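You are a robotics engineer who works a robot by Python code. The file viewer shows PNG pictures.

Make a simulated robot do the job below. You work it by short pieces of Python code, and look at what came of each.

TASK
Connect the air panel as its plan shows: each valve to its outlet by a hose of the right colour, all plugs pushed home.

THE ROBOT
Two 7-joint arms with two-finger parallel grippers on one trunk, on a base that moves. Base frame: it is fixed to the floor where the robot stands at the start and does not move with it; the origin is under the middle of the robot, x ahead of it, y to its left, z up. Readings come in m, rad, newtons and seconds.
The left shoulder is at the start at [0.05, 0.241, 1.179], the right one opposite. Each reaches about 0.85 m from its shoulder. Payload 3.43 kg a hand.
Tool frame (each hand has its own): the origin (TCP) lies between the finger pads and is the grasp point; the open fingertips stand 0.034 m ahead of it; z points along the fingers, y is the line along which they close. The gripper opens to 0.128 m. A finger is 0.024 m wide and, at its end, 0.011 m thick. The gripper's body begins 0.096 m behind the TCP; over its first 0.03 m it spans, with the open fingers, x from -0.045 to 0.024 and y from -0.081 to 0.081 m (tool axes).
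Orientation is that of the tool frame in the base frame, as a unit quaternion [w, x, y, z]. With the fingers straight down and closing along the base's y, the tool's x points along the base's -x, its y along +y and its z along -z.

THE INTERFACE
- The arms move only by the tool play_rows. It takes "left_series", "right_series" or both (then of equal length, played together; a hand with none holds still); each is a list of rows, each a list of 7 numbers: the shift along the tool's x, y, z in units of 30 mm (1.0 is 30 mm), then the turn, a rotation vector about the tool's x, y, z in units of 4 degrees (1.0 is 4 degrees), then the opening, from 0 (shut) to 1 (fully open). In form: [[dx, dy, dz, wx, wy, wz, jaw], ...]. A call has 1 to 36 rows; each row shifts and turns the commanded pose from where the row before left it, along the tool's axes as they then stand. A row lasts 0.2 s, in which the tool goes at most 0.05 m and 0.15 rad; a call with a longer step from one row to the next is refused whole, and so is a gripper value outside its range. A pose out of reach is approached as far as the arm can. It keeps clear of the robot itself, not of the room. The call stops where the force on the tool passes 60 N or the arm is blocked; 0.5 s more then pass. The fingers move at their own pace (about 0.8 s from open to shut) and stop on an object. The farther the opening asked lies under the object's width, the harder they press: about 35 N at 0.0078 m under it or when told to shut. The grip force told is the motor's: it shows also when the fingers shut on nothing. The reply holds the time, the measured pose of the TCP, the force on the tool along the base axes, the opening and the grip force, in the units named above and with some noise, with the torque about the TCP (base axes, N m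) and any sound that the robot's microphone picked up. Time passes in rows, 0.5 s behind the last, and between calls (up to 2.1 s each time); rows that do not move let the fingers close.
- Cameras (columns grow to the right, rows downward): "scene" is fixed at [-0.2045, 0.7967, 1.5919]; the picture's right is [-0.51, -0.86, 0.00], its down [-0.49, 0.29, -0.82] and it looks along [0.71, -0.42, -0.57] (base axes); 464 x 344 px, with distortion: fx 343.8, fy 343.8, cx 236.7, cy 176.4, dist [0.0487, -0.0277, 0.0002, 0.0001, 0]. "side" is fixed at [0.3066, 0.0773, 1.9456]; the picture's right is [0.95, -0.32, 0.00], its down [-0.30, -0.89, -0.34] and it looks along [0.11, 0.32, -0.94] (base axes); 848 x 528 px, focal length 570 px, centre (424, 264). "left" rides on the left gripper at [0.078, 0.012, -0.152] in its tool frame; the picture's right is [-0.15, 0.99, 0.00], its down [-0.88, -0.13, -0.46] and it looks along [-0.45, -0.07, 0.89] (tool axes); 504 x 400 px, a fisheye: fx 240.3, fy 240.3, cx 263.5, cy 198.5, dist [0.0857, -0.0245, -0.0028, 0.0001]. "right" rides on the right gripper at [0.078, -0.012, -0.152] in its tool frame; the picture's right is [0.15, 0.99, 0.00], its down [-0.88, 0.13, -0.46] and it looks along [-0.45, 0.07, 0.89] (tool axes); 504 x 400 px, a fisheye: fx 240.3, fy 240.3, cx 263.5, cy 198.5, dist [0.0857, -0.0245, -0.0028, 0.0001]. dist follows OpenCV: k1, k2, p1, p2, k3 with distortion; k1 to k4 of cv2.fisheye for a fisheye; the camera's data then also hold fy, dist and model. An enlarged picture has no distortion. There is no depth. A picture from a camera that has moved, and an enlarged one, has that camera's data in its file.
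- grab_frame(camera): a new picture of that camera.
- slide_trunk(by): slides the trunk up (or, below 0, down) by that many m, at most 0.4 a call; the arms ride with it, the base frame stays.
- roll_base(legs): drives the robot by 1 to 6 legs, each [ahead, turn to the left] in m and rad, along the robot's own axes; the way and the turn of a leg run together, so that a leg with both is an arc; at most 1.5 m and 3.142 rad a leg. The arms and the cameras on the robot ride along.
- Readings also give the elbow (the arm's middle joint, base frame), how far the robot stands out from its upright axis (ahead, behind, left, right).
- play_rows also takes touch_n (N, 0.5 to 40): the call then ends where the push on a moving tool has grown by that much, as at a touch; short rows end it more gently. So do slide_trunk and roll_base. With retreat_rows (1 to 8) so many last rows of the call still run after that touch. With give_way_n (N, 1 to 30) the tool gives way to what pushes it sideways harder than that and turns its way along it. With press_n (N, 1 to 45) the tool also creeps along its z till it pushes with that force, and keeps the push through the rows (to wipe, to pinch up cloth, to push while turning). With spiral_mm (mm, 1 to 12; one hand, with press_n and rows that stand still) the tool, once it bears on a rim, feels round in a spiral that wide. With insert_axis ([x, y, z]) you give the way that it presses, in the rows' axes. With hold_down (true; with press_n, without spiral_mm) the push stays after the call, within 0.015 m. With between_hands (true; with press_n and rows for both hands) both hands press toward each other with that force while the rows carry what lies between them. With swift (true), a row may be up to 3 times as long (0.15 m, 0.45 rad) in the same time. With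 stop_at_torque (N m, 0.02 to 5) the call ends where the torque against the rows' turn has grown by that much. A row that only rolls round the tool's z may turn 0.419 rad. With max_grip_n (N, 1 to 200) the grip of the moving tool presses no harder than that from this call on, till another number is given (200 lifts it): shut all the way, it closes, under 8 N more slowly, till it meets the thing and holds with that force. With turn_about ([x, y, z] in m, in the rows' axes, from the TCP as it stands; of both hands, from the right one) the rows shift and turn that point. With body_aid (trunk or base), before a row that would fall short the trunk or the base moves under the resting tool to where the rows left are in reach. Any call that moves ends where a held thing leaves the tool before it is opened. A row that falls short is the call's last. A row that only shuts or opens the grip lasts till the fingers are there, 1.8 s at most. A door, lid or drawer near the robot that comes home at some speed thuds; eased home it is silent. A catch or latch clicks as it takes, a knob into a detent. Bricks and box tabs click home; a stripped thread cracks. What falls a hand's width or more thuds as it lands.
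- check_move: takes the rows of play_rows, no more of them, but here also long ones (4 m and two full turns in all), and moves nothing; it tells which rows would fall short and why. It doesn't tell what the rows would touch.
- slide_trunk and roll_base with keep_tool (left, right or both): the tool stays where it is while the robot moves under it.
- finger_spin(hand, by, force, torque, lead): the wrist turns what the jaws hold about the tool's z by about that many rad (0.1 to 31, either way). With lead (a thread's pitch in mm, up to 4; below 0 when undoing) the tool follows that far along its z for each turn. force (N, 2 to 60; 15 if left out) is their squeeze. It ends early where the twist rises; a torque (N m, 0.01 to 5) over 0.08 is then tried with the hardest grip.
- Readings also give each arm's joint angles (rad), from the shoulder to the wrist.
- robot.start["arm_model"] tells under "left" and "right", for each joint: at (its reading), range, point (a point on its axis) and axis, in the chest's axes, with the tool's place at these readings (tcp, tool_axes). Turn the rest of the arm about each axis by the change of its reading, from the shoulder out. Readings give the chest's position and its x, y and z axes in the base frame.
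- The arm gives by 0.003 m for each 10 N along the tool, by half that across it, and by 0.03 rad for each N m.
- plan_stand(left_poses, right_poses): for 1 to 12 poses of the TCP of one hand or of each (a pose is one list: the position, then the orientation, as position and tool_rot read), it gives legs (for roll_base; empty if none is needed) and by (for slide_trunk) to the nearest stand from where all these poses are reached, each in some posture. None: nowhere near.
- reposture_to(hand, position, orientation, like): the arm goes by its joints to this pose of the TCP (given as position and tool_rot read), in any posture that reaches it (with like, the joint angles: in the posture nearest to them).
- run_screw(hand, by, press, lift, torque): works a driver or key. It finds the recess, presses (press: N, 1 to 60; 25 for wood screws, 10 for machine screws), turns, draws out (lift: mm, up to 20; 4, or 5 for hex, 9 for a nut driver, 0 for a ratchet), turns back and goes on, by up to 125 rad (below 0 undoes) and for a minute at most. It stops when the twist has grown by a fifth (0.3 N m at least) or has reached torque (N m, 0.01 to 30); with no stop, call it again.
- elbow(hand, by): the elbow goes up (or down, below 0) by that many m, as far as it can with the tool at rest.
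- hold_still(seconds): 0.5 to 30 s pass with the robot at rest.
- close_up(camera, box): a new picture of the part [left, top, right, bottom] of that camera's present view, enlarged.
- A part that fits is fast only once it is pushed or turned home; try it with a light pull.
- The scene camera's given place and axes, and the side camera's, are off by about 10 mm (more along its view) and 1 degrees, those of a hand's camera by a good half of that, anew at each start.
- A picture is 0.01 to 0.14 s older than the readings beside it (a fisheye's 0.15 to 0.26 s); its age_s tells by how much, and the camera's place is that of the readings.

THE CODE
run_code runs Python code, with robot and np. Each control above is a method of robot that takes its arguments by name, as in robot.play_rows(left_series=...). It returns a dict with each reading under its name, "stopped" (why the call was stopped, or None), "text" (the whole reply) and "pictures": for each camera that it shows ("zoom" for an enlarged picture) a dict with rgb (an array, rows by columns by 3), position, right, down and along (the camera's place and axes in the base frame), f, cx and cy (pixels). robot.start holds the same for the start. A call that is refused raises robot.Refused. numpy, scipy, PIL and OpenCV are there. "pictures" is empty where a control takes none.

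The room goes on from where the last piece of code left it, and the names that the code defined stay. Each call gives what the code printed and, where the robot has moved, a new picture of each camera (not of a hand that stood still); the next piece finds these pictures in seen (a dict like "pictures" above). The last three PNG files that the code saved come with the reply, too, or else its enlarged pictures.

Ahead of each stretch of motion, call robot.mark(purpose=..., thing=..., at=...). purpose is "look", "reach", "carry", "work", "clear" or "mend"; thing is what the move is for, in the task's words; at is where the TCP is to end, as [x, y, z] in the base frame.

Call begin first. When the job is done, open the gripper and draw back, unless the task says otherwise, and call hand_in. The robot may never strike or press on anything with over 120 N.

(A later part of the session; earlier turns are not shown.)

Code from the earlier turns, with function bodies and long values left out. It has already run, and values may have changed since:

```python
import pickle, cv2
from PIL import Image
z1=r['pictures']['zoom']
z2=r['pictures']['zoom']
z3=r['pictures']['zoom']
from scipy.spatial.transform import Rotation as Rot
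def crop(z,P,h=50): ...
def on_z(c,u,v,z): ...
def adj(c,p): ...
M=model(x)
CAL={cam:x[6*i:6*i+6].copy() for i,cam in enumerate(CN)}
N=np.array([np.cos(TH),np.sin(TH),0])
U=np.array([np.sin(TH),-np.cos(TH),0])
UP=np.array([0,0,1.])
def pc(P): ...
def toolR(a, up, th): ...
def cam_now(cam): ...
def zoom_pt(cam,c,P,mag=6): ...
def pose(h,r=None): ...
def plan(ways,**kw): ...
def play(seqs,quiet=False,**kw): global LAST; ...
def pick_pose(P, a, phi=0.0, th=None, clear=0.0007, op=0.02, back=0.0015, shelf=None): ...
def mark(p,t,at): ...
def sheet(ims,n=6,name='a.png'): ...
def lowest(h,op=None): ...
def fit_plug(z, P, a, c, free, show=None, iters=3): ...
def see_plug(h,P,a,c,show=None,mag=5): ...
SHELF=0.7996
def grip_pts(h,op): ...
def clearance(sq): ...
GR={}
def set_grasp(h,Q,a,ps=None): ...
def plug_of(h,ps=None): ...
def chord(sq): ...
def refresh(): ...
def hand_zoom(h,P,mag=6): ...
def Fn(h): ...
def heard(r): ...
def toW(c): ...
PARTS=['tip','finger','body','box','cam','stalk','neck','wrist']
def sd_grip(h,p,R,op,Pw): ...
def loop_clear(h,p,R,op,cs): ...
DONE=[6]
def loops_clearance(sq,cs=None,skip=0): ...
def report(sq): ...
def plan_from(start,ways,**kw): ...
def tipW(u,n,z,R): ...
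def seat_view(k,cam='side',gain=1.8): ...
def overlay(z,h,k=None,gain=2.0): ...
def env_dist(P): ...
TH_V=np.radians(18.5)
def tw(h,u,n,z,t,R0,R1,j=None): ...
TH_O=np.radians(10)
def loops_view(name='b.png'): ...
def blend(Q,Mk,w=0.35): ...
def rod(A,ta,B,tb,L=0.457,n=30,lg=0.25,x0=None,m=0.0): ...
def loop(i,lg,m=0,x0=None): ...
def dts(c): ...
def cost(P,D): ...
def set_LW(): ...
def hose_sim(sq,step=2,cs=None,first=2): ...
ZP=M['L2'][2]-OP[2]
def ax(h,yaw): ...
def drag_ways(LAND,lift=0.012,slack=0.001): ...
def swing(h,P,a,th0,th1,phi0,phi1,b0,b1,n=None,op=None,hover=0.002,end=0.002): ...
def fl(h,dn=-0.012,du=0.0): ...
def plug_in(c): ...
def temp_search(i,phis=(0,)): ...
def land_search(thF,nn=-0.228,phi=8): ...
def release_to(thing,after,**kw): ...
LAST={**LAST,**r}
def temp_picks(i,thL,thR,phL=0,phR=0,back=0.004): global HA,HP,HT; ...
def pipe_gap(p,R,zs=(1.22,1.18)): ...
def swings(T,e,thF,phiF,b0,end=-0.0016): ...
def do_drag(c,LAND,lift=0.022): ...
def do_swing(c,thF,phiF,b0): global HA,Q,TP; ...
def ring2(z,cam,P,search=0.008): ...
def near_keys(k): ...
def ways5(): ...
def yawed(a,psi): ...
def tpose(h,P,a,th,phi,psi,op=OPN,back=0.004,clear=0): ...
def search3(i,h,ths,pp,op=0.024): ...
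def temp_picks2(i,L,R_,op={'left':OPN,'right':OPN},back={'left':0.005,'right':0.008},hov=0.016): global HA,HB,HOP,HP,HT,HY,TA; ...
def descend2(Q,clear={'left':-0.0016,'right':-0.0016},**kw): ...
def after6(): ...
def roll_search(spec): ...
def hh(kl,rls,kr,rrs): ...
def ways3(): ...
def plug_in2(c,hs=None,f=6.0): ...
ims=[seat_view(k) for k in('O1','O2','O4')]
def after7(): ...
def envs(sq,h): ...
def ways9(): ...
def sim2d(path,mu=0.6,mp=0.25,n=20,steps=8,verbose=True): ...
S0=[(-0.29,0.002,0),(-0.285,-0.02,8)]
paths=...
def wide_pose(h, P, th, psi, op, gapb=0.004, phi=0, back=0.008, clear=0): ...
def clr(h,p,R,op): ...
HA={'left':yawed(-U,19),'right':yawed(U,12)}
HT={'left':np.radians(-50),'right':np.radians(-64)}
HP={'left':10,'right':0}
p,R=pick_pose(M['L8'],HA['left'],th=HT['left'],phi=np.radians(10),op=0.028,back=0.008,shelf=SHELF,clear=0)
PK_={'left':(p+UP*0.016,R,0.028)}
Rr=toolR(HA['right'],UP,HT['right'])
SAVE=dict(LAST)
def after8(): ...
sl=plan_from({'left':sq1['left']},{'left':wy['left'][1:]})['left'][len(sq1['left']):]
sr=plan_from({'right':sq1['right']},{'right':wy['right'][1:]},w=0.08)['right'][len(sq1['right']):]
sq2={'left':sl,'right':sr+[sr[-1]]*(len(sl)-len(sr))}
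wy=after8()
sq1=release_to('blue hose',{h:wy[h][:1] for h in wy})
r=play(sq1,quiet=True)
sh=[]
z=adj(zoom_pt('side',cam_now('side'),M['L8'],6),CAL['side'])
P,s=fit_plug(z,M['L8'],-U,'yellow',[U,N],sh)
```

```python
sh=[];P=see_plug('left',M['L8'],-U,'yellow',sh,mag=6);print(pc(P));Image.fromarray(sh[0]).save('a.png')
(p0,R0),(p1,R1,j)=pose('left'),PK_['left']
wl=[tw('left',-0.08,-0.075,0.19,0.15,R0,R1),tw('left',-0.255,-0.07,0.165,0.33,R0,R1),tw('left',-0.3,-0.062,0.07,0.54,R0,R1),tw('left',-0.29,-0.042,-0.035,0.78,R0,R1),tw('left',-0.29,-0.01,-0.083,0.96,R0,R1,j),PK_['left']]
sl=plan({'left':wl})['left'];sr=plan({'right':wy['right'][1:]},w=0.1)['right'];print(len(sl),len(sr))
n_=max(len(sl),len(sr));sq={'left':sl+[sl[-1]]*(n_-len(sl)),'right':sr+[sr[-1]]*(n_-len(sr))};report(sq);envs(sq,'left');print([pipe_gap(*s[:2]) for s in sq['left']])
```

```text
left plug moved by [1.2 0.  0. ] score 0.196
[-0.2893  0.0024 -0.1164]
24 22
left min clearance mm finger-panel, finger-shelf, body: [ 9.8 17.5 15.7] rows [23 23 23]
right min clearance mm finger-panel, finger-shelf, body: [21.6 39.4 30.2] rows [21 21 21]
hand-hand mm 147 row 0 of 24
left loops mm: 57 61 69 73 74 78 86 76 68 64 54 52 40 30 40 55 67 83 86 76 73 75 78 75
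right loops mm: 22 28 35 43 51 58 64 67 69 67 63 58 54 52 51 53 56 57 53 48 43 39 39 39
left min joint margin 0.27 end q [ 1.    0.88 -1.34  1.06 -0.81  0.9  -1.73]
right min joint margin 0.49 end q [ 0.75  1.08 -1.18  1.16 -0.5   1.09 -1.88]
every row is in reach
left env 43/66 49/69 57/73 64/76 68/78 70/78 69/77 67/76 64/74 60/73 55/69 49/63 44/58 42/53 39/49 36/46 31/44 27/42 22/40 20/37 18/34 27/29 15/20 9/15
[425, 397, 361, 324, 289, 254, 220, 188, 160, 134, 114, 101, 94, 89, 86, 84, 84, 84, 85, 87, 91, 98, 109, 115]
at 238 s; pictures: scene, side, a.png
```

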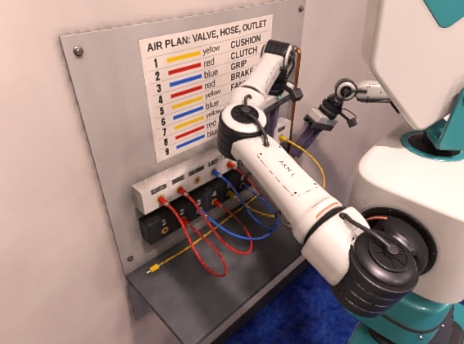

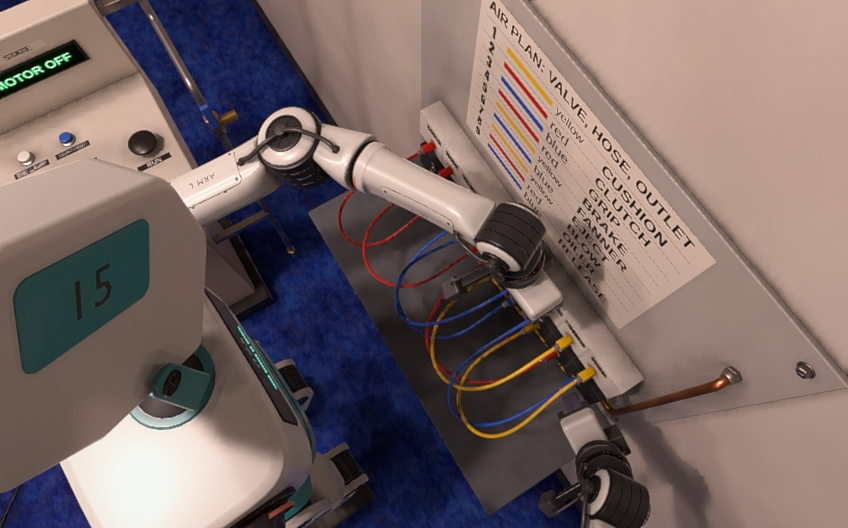

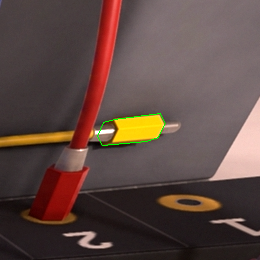

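```python
mark('reach','yellow hose',PK_['left'][0]);r=play(sq);print(heard(r));refresh()
sh=[];QL=see_plug('left',M['L8'],-U,'yellow',sh);a8=yawed(U,-5);QR=see_plug('right',M['R8'],a8,'yellow',sh);sheet(sh,2);print(pc(QL),pc(QR))
```

```text
left rows 24 err mm [ 0.5 -0.6 -1.4] rot deg [ 0.1  -0.3  -0.04]
right rows 24 err mm [ 1.5  0.5 -1.1] rot deg [-0.08 -0.23  0.29]
t 244.0 stopped: None
  left pc [-305.4809   -8.6826  -74.1798] F(u,n,z) [-0.3  0.1 -1.1] T [-0.02, 0.01, -0.01] open 0.0276 grip 0.1 q [ 1.    0.88 -1.34  1.06 -0.8   0.9  -1.74]
  right pc [276.3589 -55.839  -61.1798] F(u,n,z) [-0.8  0.8  0.3] T [-0.02, -0.01, 0.02] open 0.0605 grip 0.0 q [ 1.04  1.09 -1.66  1.14 -0.22  1.05 -2.04]
  > left joints allow a turn about the tool's z of: [1.396, -5.236]
  > right joints allow a turn about the tool's z of: [5.411, -1.047]
[]
left plug moved by [ 0.3 -0.4  0. ] score 0.115
right plug moved by [-0.5  0.5  0. ] score 0.207
[-0.2902  0.002  -0.1164] [ 0.2088  0.0324 -0.1164]
at 244 s; pictures: scene, right, left, side, a.png
```

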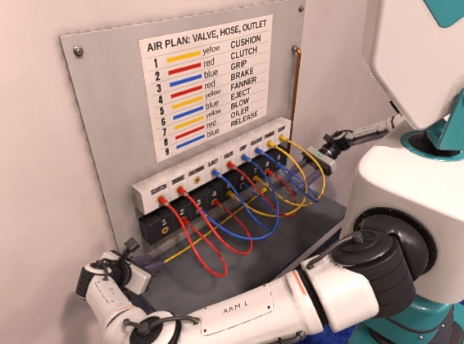

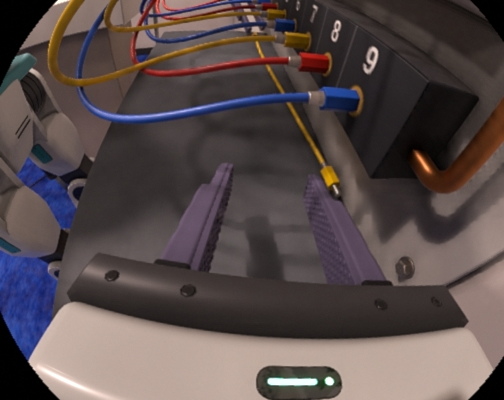

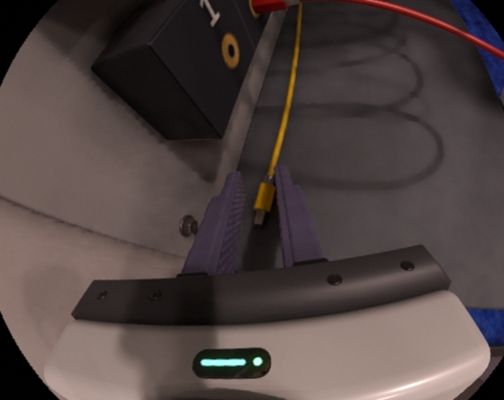

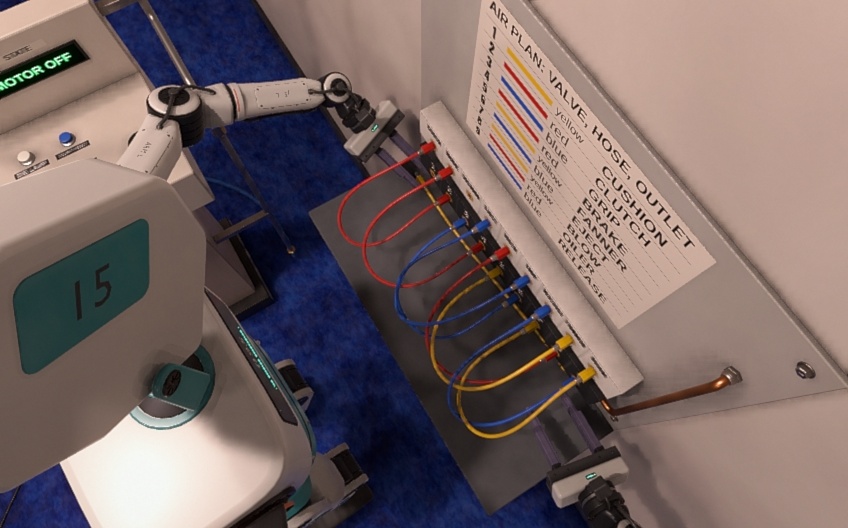

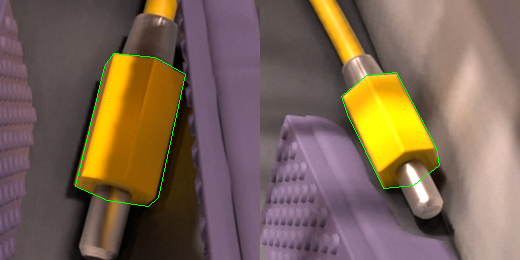

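```python
mark('reach','yellow hose',QL)
descend2({'left':QL},clear={'left':-0.0016})
sh=[];QL=see_plug('left',QL,-U,'yellow',sh);sheet(sh,1);set_grasp('left',QL,HA['left'])
def flat_way(h,u,n,psi,lift,base):
    p,R=base;s=-1 if h=='left' else 1;a0=R@GR[h][1];a0=a0-UP*a0[2];a0/=np.linalg.norm(a0);a1=yawed(s*U,psi)
    Rz=Rot.from_rotvec(UP*np.arctan2(np.cross(a0,a1)[2],a0@a1)).as_matrix();R1=Rz@R;p1=toW([u,n,ZP])-R1@GR[h][0];p1[2]=p[2]+lift;return (p1,R1,0.0)
def draw8():
    b=pose('left');return {'left':[flat_way('left',*w,b) for w in((-0.272,-0.018,15,0.005),(-0.212,-0.052,6,0.006),(-0.205,-0.135,0,0.006),(-0.212,-0.208,0,0.006),(-0.24,-0.227,0,0.002))]}
sq=plan(draw8(),v=0.022,w=0.08);report(sq);envs(sq,'left');print([pipe_gap(*s[:2]) for s in sq['left']])
pa=[(-0.29,0.002,0),(-0.29,0.002,19),(-0.272,-0.018,15),(-0.212,-0.052,6),(-0.205,-0.135,0),(-0.212,-0.208,0),(-0.24,-0.227,0)]
for mu,mp in((0.4,0.15),(0.8,0.3)): print(sim2d(pa,mu,mp))
```

```text
left lowest mm over shelf -0.9 F [ 0.   0.2 -0.3]
None []
left plug moved by [ 0.8 -0.2  0. ] score 0.114
left plug in tool mm [-9.4408  1.3965 30.4339] axis [-0.6446 -0.0007 -0.7645] lean -49.86486436757199
left min clearance mm finger-panel, finger-shelf, body: [18.4  3.3 12.7] rows [0 0 4]
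hand-hand mm 423 row 8 of 16
left loops mm: 75 65 49 33 19 8 1(2cam) 0(2cam) 0(2cam) 5(2cam) 13 25 40 51 62 66
left min joint margin 0.71 end q [ 0.58  1.3  -1.19  1.78 -0.88  0.8  -1.88]
every row is in reach
left env 18/17 31/26 31/33 31/31 38/12 52/18 70/35 89/52 109/63 129/63 149/63 169/63 189/63 206/62 213/61 213/61
[125, 119, 117, 118, 121, 117, 108, 101, 97, 95, 95, 93, 95, 97, 96, 95]
(208,29,6°) (224,26,-2°) (278,33,-1°) (264,30,16°) (227,18,32°) (198,-3,36°)
(208,29,6°) (223,29,6°) (273,27,-6°) (264,28,12°) (229,18,27°) (199,1,33°)
at 245 s; pictures: scene, left, side, a.png
```

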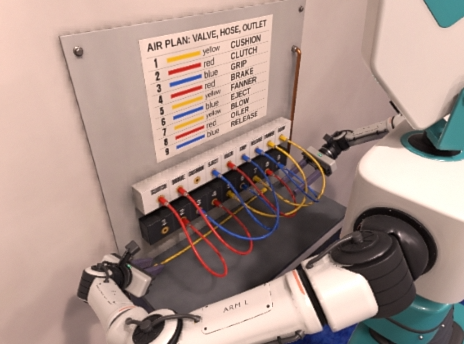

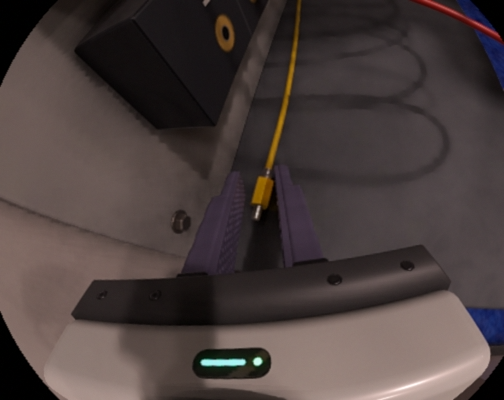

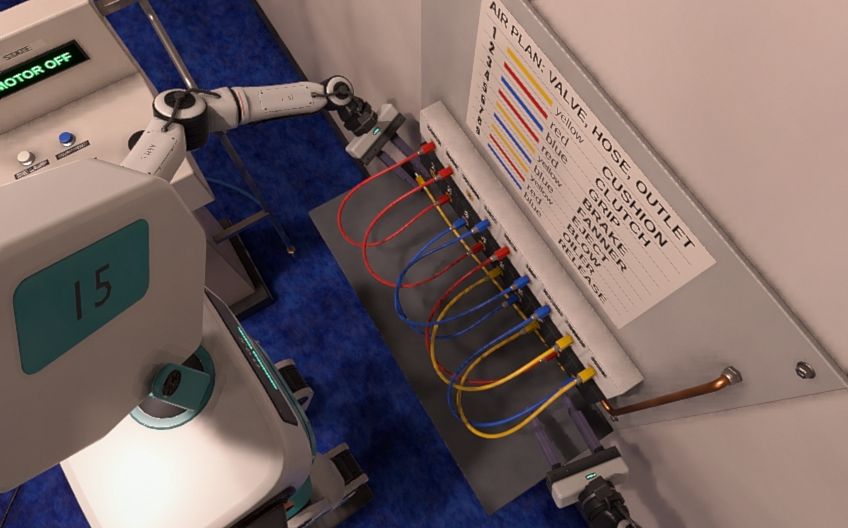

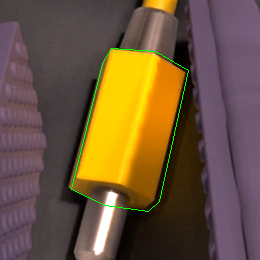

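```python
p,R=pose('left');p2=p-UP*0.0006
r=play({'left':[(p2,R,0.0),(p2,R,0.0)]},quiet=True);refresh();print(LAST['left_opening'],np.round(Fn('left'),1),heard(r))
def draw8():
    b=pose('left');return {'left':[flat_way('left',*w,b) for w in((-0.272,-0.018,15,0.005),(-0.214,-0.052,6,0.005),(-0.209,-0.135,0,0.005),(-0.214,-0.208,0,0.005),(-0.243,-0.227,0,0.002))]}
if 0.011<LAST['left_opening']<0.016:
    sq=plan(draw8(),v=0.022,w=0.08);mark('carry','yellow hose, off the wall and out from under the loops',sq['left'][-1][0]);r=play(sq);print(heard(r));refresh()
    z8=hand_zoom('right',toW([0.2,0.0,ZP]),3);Image.fromarray(z8['rgb']).save('b.png')
    Image.fromarray(overlay(hand_zoom('left',plug_of('left')[0],4),'left')).save('a.png')
```

```text
0.0125 [-0.8  0.5  2. ] []
left rows 15 err mm [-0.3 -0.2 -0.2] rot deg [0.09 0.02 0.14]
t 249.9 stopped: None
  left pc [-260.5199 -231.9018  -88.1798] F(u,n,z) [-0.  -0.2 -0.2] T [0.07, -0.03, 0.02] open 0.0125 grip 35.1 q [ 0.76  1.32 -1.41  1.78 -0.8   0.77 -1.94]
  right pc [276.3358 -55.9362 -61.1798] F(u,n,z) [-0.1  0.5 -0.2] T [-0.03, 0.03, -0.01] open 0.0605 grip 0.0 q [ 1.05  1.1  -1.66  1.15 -0.22  1.05 -2.04]
  > left joints allow a turn about the tool's z of: [1.047, -5.411]
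[]
at 250 s; pictures: scene, left, side, b.png, a.png
```

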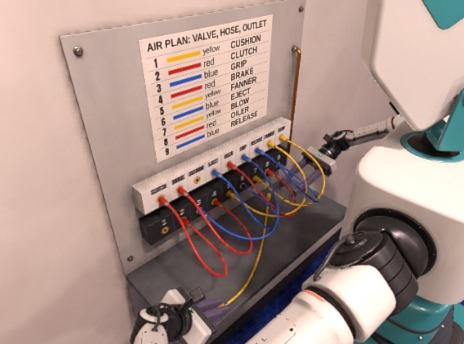

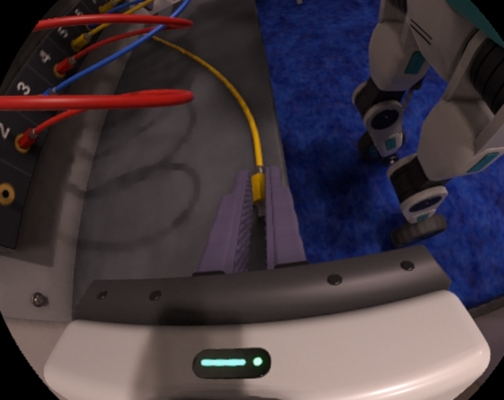

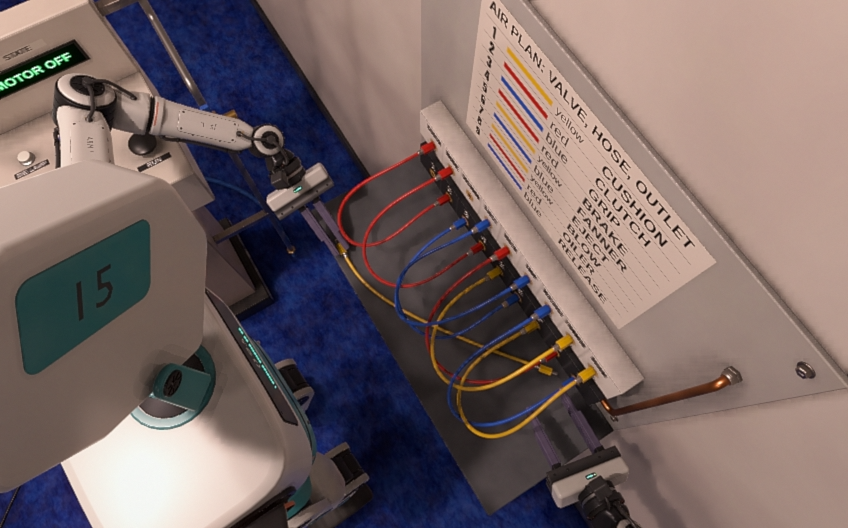

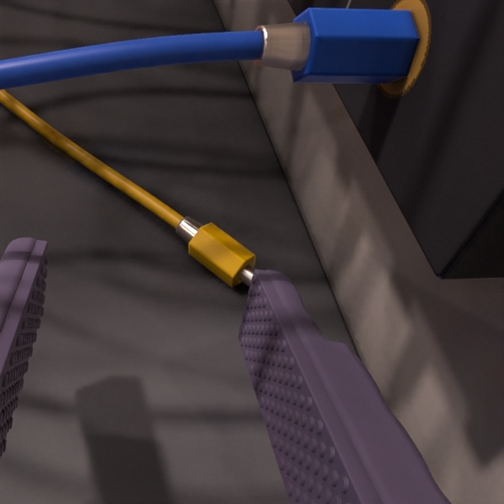

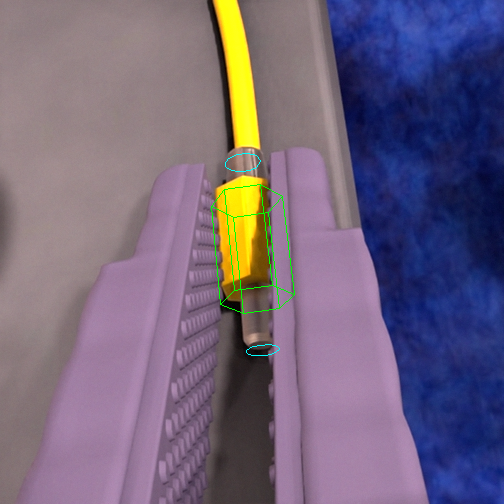

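```python
pts={nm:on_z(z8,*uv,SHELF+zz) for nm,uv,zz in(('hex',(222,254),0.007),('boot',(183,226),0.007),('h1',(100,168),0.005),('h2',(5,97),0.003))}
for k,v in pts.items(): print(k,np.round(pc(v)*1000,1))
a8=pts['boot']-pts['h1'];a8[2]=0;a8/=np.linalg.norm(a8);print('yaw',np.degrees(np.arctan2(a8@N,a8@U)))
sh=[];P0=pts['hex'].copy();P0[2]=M['L2'][2];QR=see_plug('right',P0,a8,'yellow',sh);print(pc(QR))
z=adj(zoom_pt('side',cam_now('side'),QR,6),CAL['side']);P,s=fit_plug(z,QR,a8,'yellow',[U,N],sh);print(pc(P),s);sheet(sh,2)
print(PARTS)
```

```text
hex [ 194.4   -4.4 -116.7]
boot [ 178.1  -17.8 -116.7]
h1 [ 139.2  -48.5 -118.7]
h2 [  84.9  -89.  -120.7]
yaw 38.25901248783278
right plug moved by [ 0.4 -0.7  0. ] score 0.157
[ 0.1948 -0.0051 -0.1164]
[ 0.1956 -0.0038 -0.1164] 0.23061335
['tip', 'finger', 'body', 'box', 'cam', 'stalk', 'neck', 'wrist']
at 250 s; pictures: a.png
```

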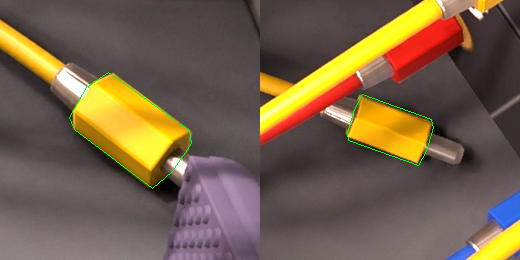

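```python
P8=toW([0.1952,-0.0046,ZP])
def plug_cloud(P,a):
    b=np.cross(UP,a);o=[]
    for s,rad in [(s,0.008) for s in np.linspace(-.012,.012,7)]+[(s,0.004) for s in np.linspace(.012,.025,5)]+[(s,0.005) for s in np.linspace(-.022,-.012,4)]+[(s,0.003) for s in np.linspace(-.15,-.022,30)]:
        for an in np.linspace(0,2*np.pi,12,endpoint=False): o.append(P+a*s+rad*(b*np.cos(an)+UP*np.sin(an)))
    return np.array(o)
PC8=plug_cloud(P8,a8);TH8=-66
def wp(u,n,psi,op,gapb,cl,du=0,dn=0):
    p,R=wide_pose('right',toW([u,n,ZP]),TH8,psi,op,gapb,back=0.010,clear=cl);return (p+U*du+N*dn,R,op)
ways={'right':[wp(0.1952,-0.0046,12,0.07,0.0155,0.028,0.042,-0.004),wp(0.1952,-0.0046,12,0.07,0.0155,0.014,0.012,0.0),wp(0.1952,-0.0046,12,0.07,0.0155,0.002)]}
sqa=plan(ways,v=0.012,w=0.08);report(sqa);envs(sqa,'right')
print([round(sd_grip('right',p,R,j,PC8).min()*1000,1) for p,R,j in sqa['right']])
waysb={'right':[wp(0.204,-0.022,8,0.06,0.0,0.002),wp(0.225,-0.066,-2,0.045,0.0,0.002),wp(0.238,-0.11,-12,0.03,0.0,0.002)]}
sqb=plan_from(sqa,waysb,v=0.014,w=0.08);report(sqb);envs(sqb,'right')
```

```text
right min clearance mm finger-panel, finger-shelf, body: [5.8 3.5 6.2] rows [8 9 4]
hand-hand mm 424 row 9 of 10
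right loops mm: 41 41 42 43 43 43 43 41 38 38
right min joint margin 0.89 end q [ 0.84  0.85 -1.33  0.96 -0.42  1.04 -1.96]
every row is in reach
right env 21/29 20/25 18/19 13/12 8/6 7/6 5/6 5/8 5/8 5/8
[np.float64(52.5), np.float64(47.2), np.float64(40.2), np.float64(32.7), np.float64(23.7), np.float64(14.7), np.float64(9.3), np.float64(6.6), np.float64(3.5), np.float64(2.2)]
right min clearance mm finger-panel, finger-shelf, body: [5.8 3.5 6.2] rows [8 9 4]
hand-hand mm 423 row 10 of 20
right loops mm: 41 41 42 43 43 43 43 41 38 38 38 42 49 53 57 60 63 65 66 66
right min joint margin 0.48 end q [ 0.81  0.86 -1.24  0.83 -0.64  1.53 -2.12]
every row is in reach
right env 21/29 20/25 18/19 13/12 8/6 7/6 5/6 5/8 5/8 5/8 9/11 21/14 30/16 35/18 42/22 49/24 58/24 68/24 75/24 78/24
at 250 s; pictures: scene, side
```

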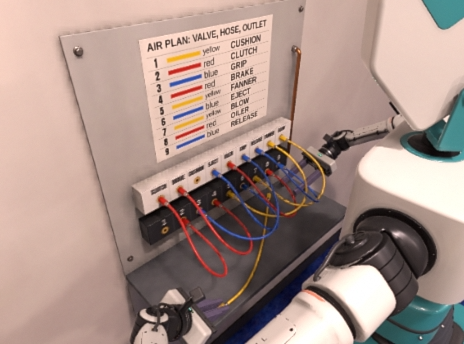

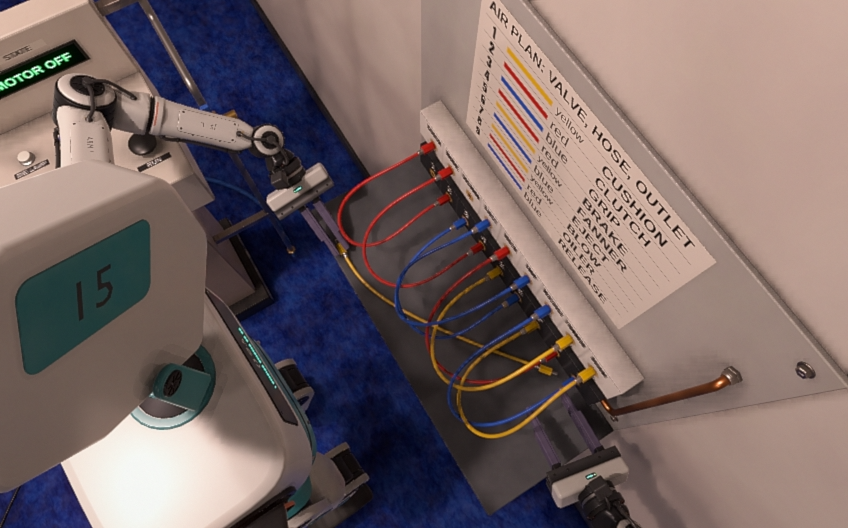

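```python
ways={'right':[wp(0.1952,-0.0046,12,0.07,0.0155,0.026,0.042,-0.005),wp(0.1952,-0.0046,12,0.07,0.0155,0.012,0.013,-0.0005),wp(0.1952,-0.0046,12,0.07,0.0155,0.0015)]}
sqa=plan(ways,v=0.012,w=0.08);envs(sqa,'right');print([float(round(sd_grip('right',p,R,j,PC8).min()*1000,1)) for p,R,j in sqa['right']])
mark('reach','yellow hose, right plug',sqa['right'][-1][0]);r=play(sqa,touch_n=8);print(heard(r));refresh();print('lowest',(lowest('right')-SHELF)*1000)
z8=hand_zoom('right',P8,3);Image.fromarray(z8['rgb']).save('b.png')
```

```text
right env 21/29 21/25 19/19 14/12 9/8 7/8 6/9 6/9 5/8 5/8
[52.4, 46.9, 39.5, 31.7, 22.5, 13.3, 7.4, 5.2, 2.9, 2.1]
right rows 10 err mm [-0.2  0.6  1.2] rot deg [ 0.38 -0.28  0.2 ]
t 254.1 stopped: None
  left pc [-260.7425 -231.5407  -88.3798] F(u,n,z) [ 0.2 -0.3  0. ] T [0.01, -0.01, -0.02] open 0.0125 grip 35.0 q [ 0.76  1.32 -1.42  1.78 -0.8   0.76 -1.95]
  right pc [213.2038 -19.6749 -96.1798] F(u,n,z) [ 0.2 -0.7 -0.1] T [0.0, -0.01, 0.01] open 0.0696 grip 0.0 q [ 1.    0.86 -1.64  0.96 -0.17  1.01 -2.08]
  > right joints allow a turn about the tool's z of: [5.411, -1.047]
[]
lowest 1.49082133546119
at 254 s; pictures: scene, right, side, b.png
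```

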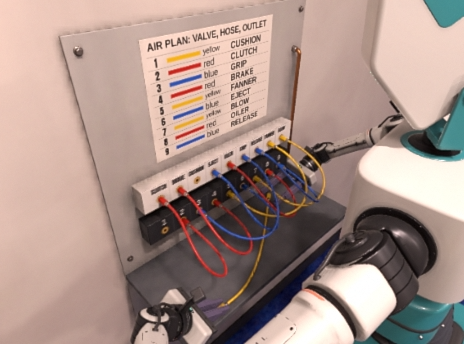

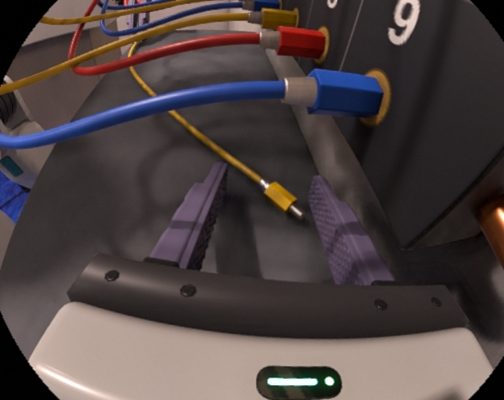

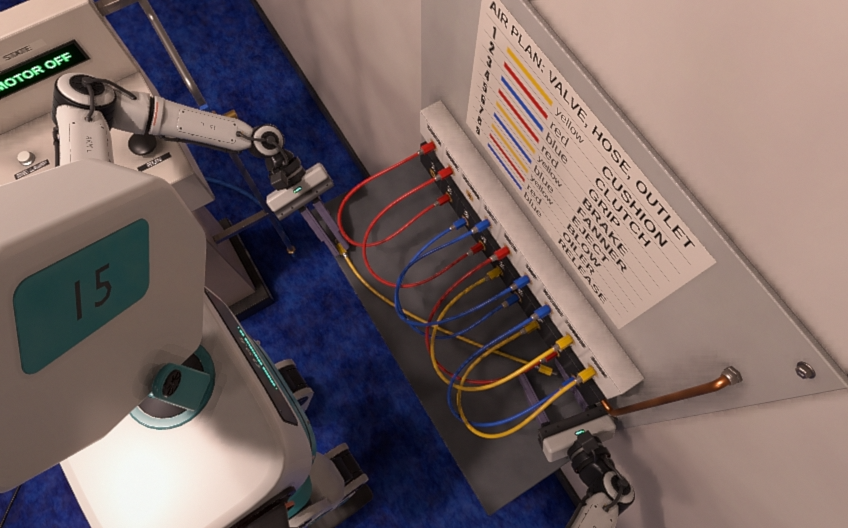

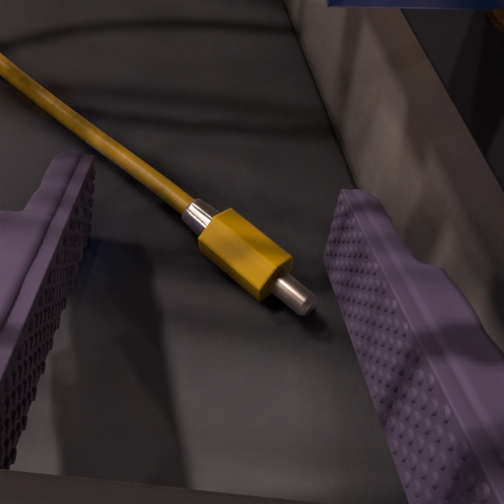

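```python
waysb={'right':[wp(0.201,-0.022,8,0.06,0.0,0.0012),wp(0.221,-0.066,-2,0.046,0.0,0.0012),wp(0.235,-0.11,-12,0.032,0.0,0.0012)]}
sqb=plan(waysb,v=0.014,w=0.08);envs(sqb,'right')
mark('carry','yellow hose, right plug forward',sqb['right'][-1][0]);r=play(sqb);print(heard(r));refresh();print('lowest',(lowest('right')-SHELF)*1000)
z8=hand_zoom('right',toW([0.236,-0.11,ZP]),3);Image.fromarray(z8['rgb']).save('b.png')
```

```text
right env 9/11 21/14 30/15 35/19 42/21 49/23 57/23 67/23 75/23 77/23
right rows 10 err mm [1.  1.5 0.7] rot deg [-0.29  0.41 -0.32]
t 256.4 stopped: None
  left pc [-260.7194 -231.4434  -88.3798] F(u,n,z) [ 0.5 -0.  -1. ] T [-0.01, 0.03, 0.02] open 0.0124 grip 34.8 q [ 0.76  1.31 -1.42  1.78 -0.8   0.76 -1.95]
  right pc [ 258.3028 -111.9868  -96.9798] F(u,n,z) [-0.4  0.9 -1.2] T [0.02, 0.01, -0.01] open 0.0331 grip 0.0 q [ 1.02  0.87 -1.73  0.83 -0.3   1.46 -2.25]
  > right joints allow a turn about the tool's z of: [5.411, -0.873]
[]
lowest 1.0723714912062032
at 257 s; pictures: scene, right, side, b.png
```

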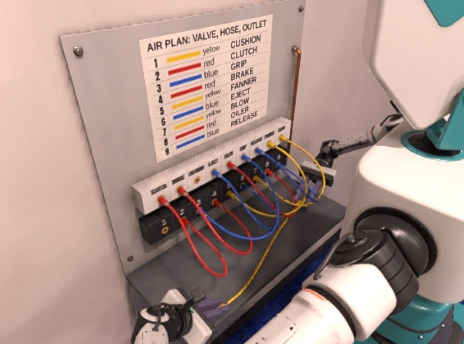

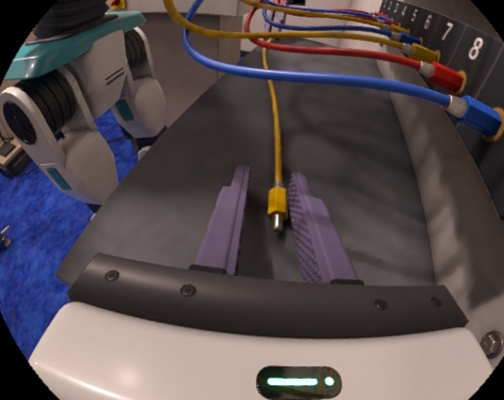

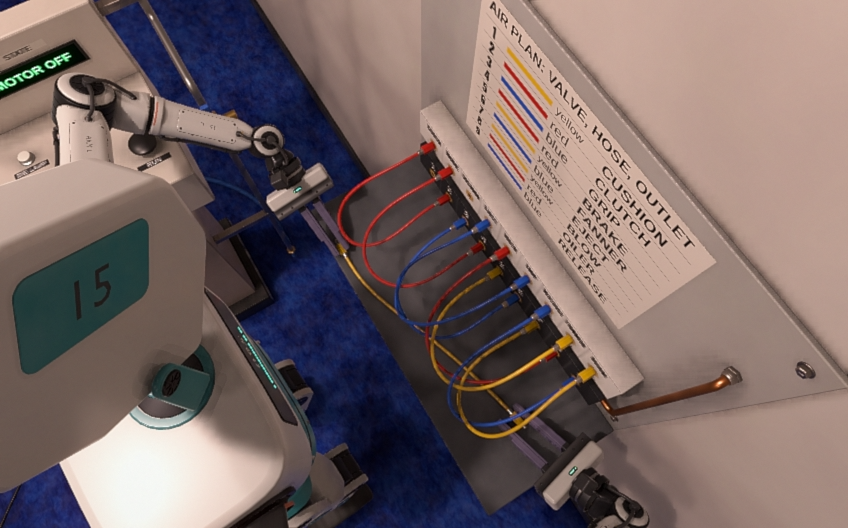

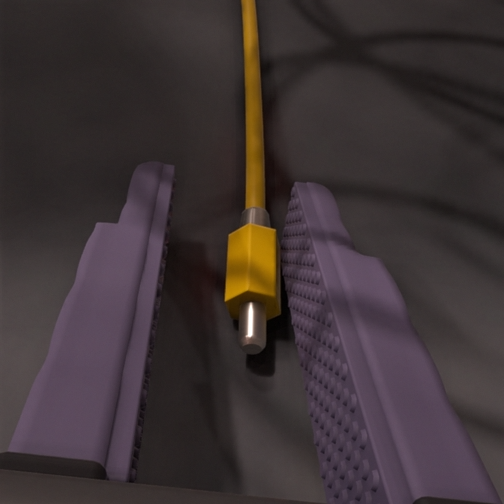

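```python
P0=on_z(z8,254,272,SHELF+0.007);P0[2]=M['L2'][2];a8=on_z(z8,255,205,SHELF+0.007)-on_z(z8,253,100,SHELF+0.005);a8[2]=0;a8/=np.linalg.norm(a8);print(pc(P0),np.degrees(np.arctan2(a8@N,a8@U)))
HA['right']=yawed(U,-12);HT['right']=np.radians(TH8);HP['right']=0
sh=[];QR=see_plug('right',P0,a8,'yellow',sh);print(pc(QR));sheet(sh,1)
set_grasp('right',QR,HA['right']);print(pc(plug_of('left')[0]),np.linalg.norm(QR-plug_of('left')[0]))
```

```text
[ 0.2416 -0.1067 -0.1164] 13.1830069107481
right plug moved by [ 0.6 -0.1  0. ] score 0.138
[ 0.2422 -0.1068 -0.1164]
right plug in tool mm [-11.433    8.4434  19.9509] axis [-0.4002  0.0054 -0.9164] lean -66.41135377211613
[-0.2432 -0.2264 -0.115 ] 0.49984244858650945
at 257 s; pictures: a.png
```

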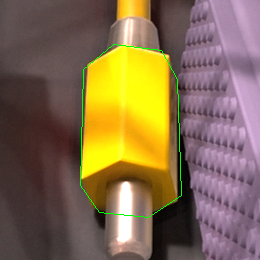

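```python
p,R=pose('right');p2=p+HA['right']*0.0065+R[:,1]*0.0075-UP*0.0012
mark('reach','yellow hose, right plug',p2)
r=play({'right':[((p+p2)/2,R,0.026),(p2,R,0.019),(p2,R,0.0),(p2,R,0.0)]},quiet=True);refresh();print(LAST['right_opening'],np.round(Fn('right'),1),heard(r))
set_grasp('right',QR,HA['right'])
g,at=GR['left'];GR['left']=(g-at*0.0025,at)
Image.fromarray(np.hstack([overlay(hand_zoom(h,plug_of(h)[0],4),h) for h in('left','right')])).save('a.png')
bl,br=pose('left'),pose('right');L0=np.linalg.norm(plug_of('left')[0]-plug_of('right')[0]);print(L0,pc(plug_of('left')[0]))
ways={'left':[flat_way('left',-0.243,-0.2265,0,0.0005,bl),flat_way('left',-0.246,-0.227,0,0.0,bl),flat_way('left',-0.249,-0.227,0,-0.0013,bl)],
 'right':[flat_way('right',0.247,-0.14,-10,0.008,br),flat_way('right',0.251,-0.205,-2,0.008,br),flat_way('right',0.2495,-0.229,0,0.001,br)]}
sq=plan(ways,v=0.02,w=0.08);report(sq);chord(sq)
```

```text
0.0138 [-0.2 -0.1 -0.5] []
right plug in tool mm [-8.502   0.8518 25.1831] axis [-0.3998  0.0056 -0.9166] lean -66.43157209600331
0.4973344058522834 [-0.2406 -0.2264 -0.115 ]
left min clearance mm finger-panel, finger-shelf, body: [213.5   2.1  60.2] rows [1 8 8]
right min clearance mm finger-panel, finger-shelf, body: [81.9  3.  24.4] rows [0 8 0]
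hand-hand mm 464 row 0 of 9
left loops mm: 69 69 70 70 71 72 73 74 75
right loops mm: 67 63 61 61 63 66 71 78 81
left min joint margin 0.75 end q [ 0.61  1.31 -1.24  1.75 -0.83  0.81 -1.94]
right min joint margin 0.51 end q [ 0.53  1.31 -1.35  1.5  -0.32  1.06 -2.28]
every row is in reach
slack mm [2, 2, 3, 3, 4, 4, 3, 2, 2]
at 258 s; pictures: scene, right, side, a.png
```

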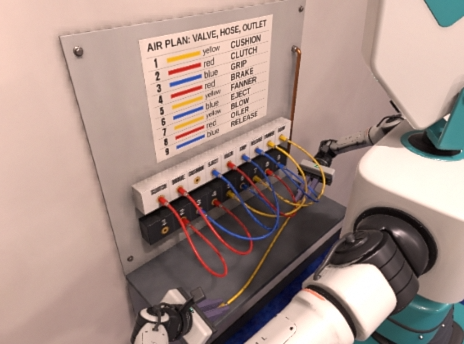

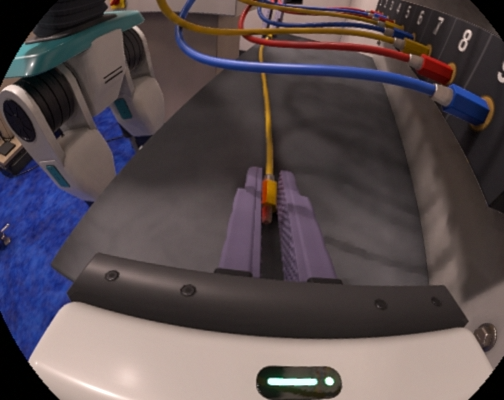

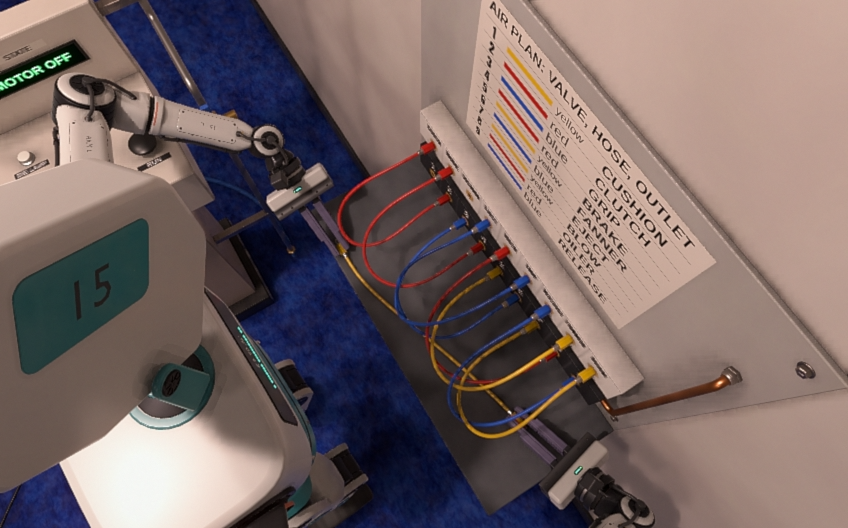

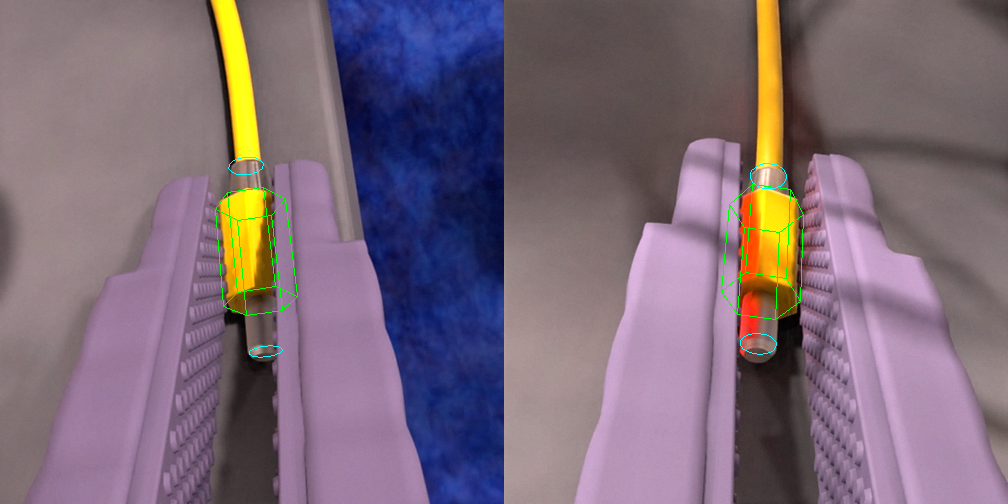

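```python
mark('carry','yellow hose, out from under the loops',sq['right'][-1][0]);r=play(sq,quiet=True);refresh();print(r['stopped'],heard(r))
for h in HA: print(h,'lowest %.1f'%((lowest(h)-SHELF)*1000),pc(plug_of(h)[0]),np.round(Fn(h),1),LAST[h+'_opening'])
Image.fromarray(np.hstack([overlay(hand_zoom(h,plug_of(h)[0],4),h) for h in('left','right')])).save('a.png')
thF={'left':TH_V,'right':TH_O};land_search(thF)
```

```text
None []
left lowest 0.6 [-0.2496 -0.2262 -0.1158] [ 0.6 -0.2 -0.4] 0.0124
right lowest -0.5 [ 0.2496 -0.2295 -0.1174] [-1.2 -0.5 -0.4] 0.0138
-0.08 l  103       80       60       47       35        7      -13(2b) | r    0(7b)  -17(7b)  -20(7b)   -9(7b)    0       -8(5b)  -15(9b)
-0.06 l   88       69       56       41       15       -9(2b)  -25(2b) | r   16       -3(7b)  -18(7b)  -18(7b)   -9(7b)    0       -8(5b)
-0.04 l   76       62       46       21       -4(2b)  -23(2b)  -18(2b) | r   32       13       -4(7b)  -17(7b)  -18(7b)   -8(7b)    1    
-0.02 l   67       49       27        2      -19(2b)  -19(2b)   -6(2b) | r   48       31       12       -5(7b)  -17(7b)  -18(7b)   -7(7b)
+0.00 l   51       31        8      -16(2b)  -21(2b)   -6(2b)   -9(4b) | r   65       49       31       12       -5(7b)  -16(7b)  -17(7b)
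+0.02 l   33       13      -10(2b)  -24(2b)   -9(2b)   -5(4b)  -18(4b) | r   81       67       49       31       11       -5(7b)  -16(7b)
+0.04 l   17       -4(2b)  -27(2b)  -11(2b)   -2(4b)  -15(4b)  -16(4b) | r   96       83       68       50       31       10       -6(7b)
+0.06 l    0      -22(2b)  -13(2b)    0      -15(4b)  -15(4b)   -6(4b) | r  111       93       77       64       50       29        9    
+0.08 l  -15(2b)  -18(2b)   -1(2b)  -13(4b)  -15(4b)   -6(4b)    5     | r  125      105       86       70       56       46       27
at 260 s; pictures: scene, right, left, side, a.png
```

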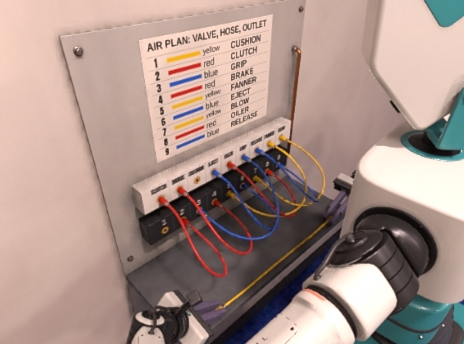

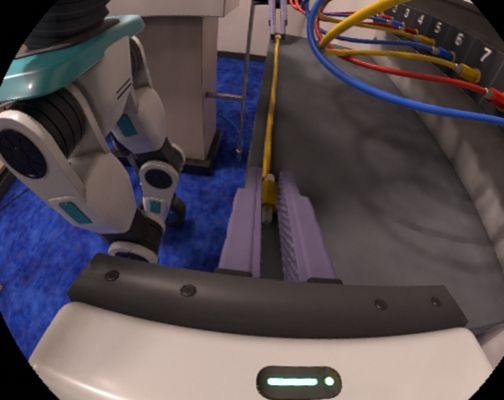

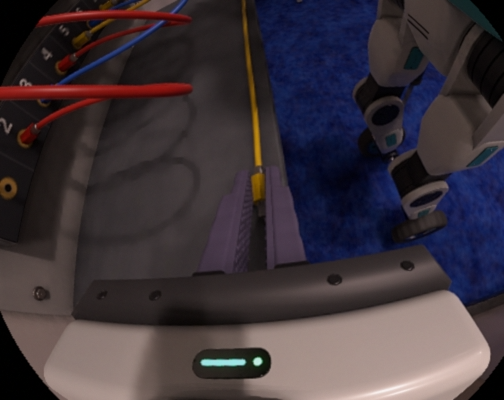

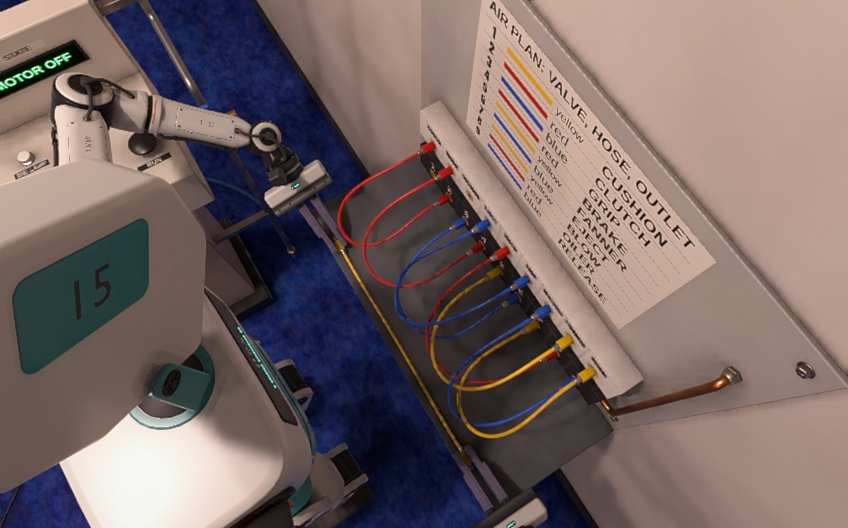

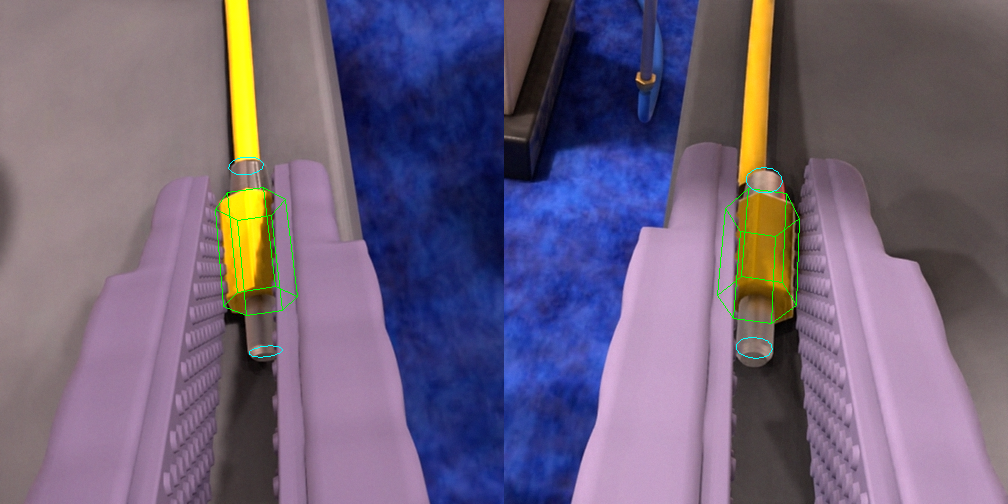

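```python
P,a=plug_of('right')
z1=hand_zoom('right',P-a*0.02,6);z2=zoom_pt('side',cam_now('side'),P-a*0.02,6);z3=hand_zoom('left',P-a*0.02,6)
ims=[np.clip(crop(z,P-a*0.02,130)*1.5,0,255).astype(np.uint8) for z in(z1,adj(z2,CAL['side']),z3)]
Image.fromarray(cv2.resize(np.hstack(ims),None,fx=1.8,fy=1.8,interpolation=cv2.INTER_CUBIC)).save('a.png')
```

```text
Traceback (most recent call last):
  File "code163", line 2, in <module>
    z1=hand_zoom('right',P-a*0.02,6);z2=zoom_pt('side',cam_now('side'),P-a*0.02,6);z3=hand_zoom('left',P-a*0.02,6)
                                                                                      ~~~~~~~~~^^^^^^^^^^^^^^^^^^^
  File "code36", line 37, in hand_zoom
    def hand_zoom(h,P,mag=6): return adj(cam_of(zoom_pt(h,cam_now(h),P,mag),h),CAL[h])
                                         ~~~~~~^^^^^^^^^^^^^^^^^^^^^^^^^^^^^^^
  File "code30", line 4, in cam_of
    p,R=pose(h);c=dict(z);c['position']=p+R@CT[h][0];c['right'],c['down'],c['along']=CT[h][1]@R.T;return c
                  ~~~~^^^
TypeError: 'NoneType' object is not iterable
at 260 s; pictures: 1727_zoom.png, 1729_zoom.png
```

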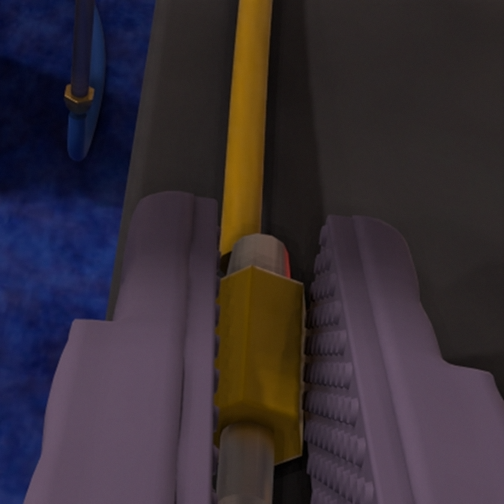

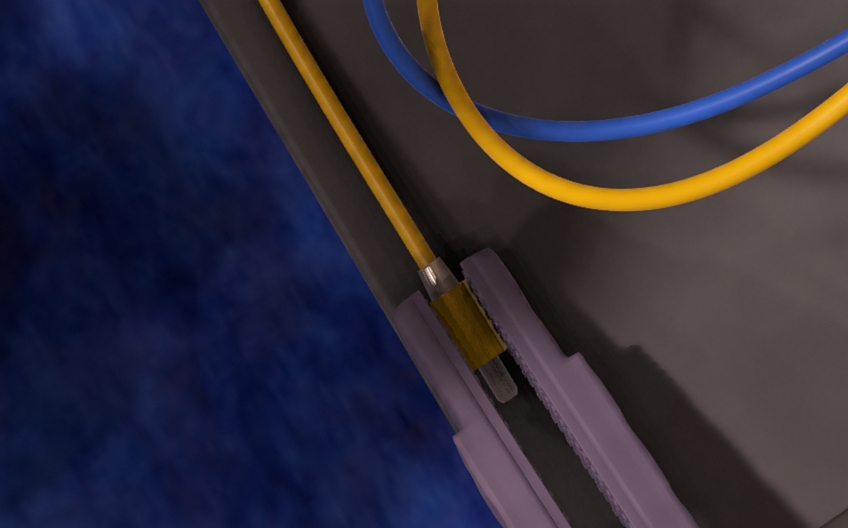

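```python
do_swing('yellow',thF,{'left':7,'right':7},{'left':0.007,'right':0.010})
```

```text
None []
left lowest -0.6 [-0.8 -0.2  0.5]
right lowest 0.8 [ 0.2 -0.7  0.3]
left plug moved by [ 0.6 -3.4  0. ] score 0.125
right plug moved by [ 1.2 -1.3  0. ] score 0.145
left plug in tool mm [-1.0319  2.4431 32.3746] axis [-0.9492 -0.0001  0.3145] lean 18.332667359679707
right plug in tool mm [-2.9893 -1.6503 32.4885] axis [-0.984   0.0035  0.1779] lean 10.24937525784106
at 264 s; pictures: scene, right, left, side, a.png
```

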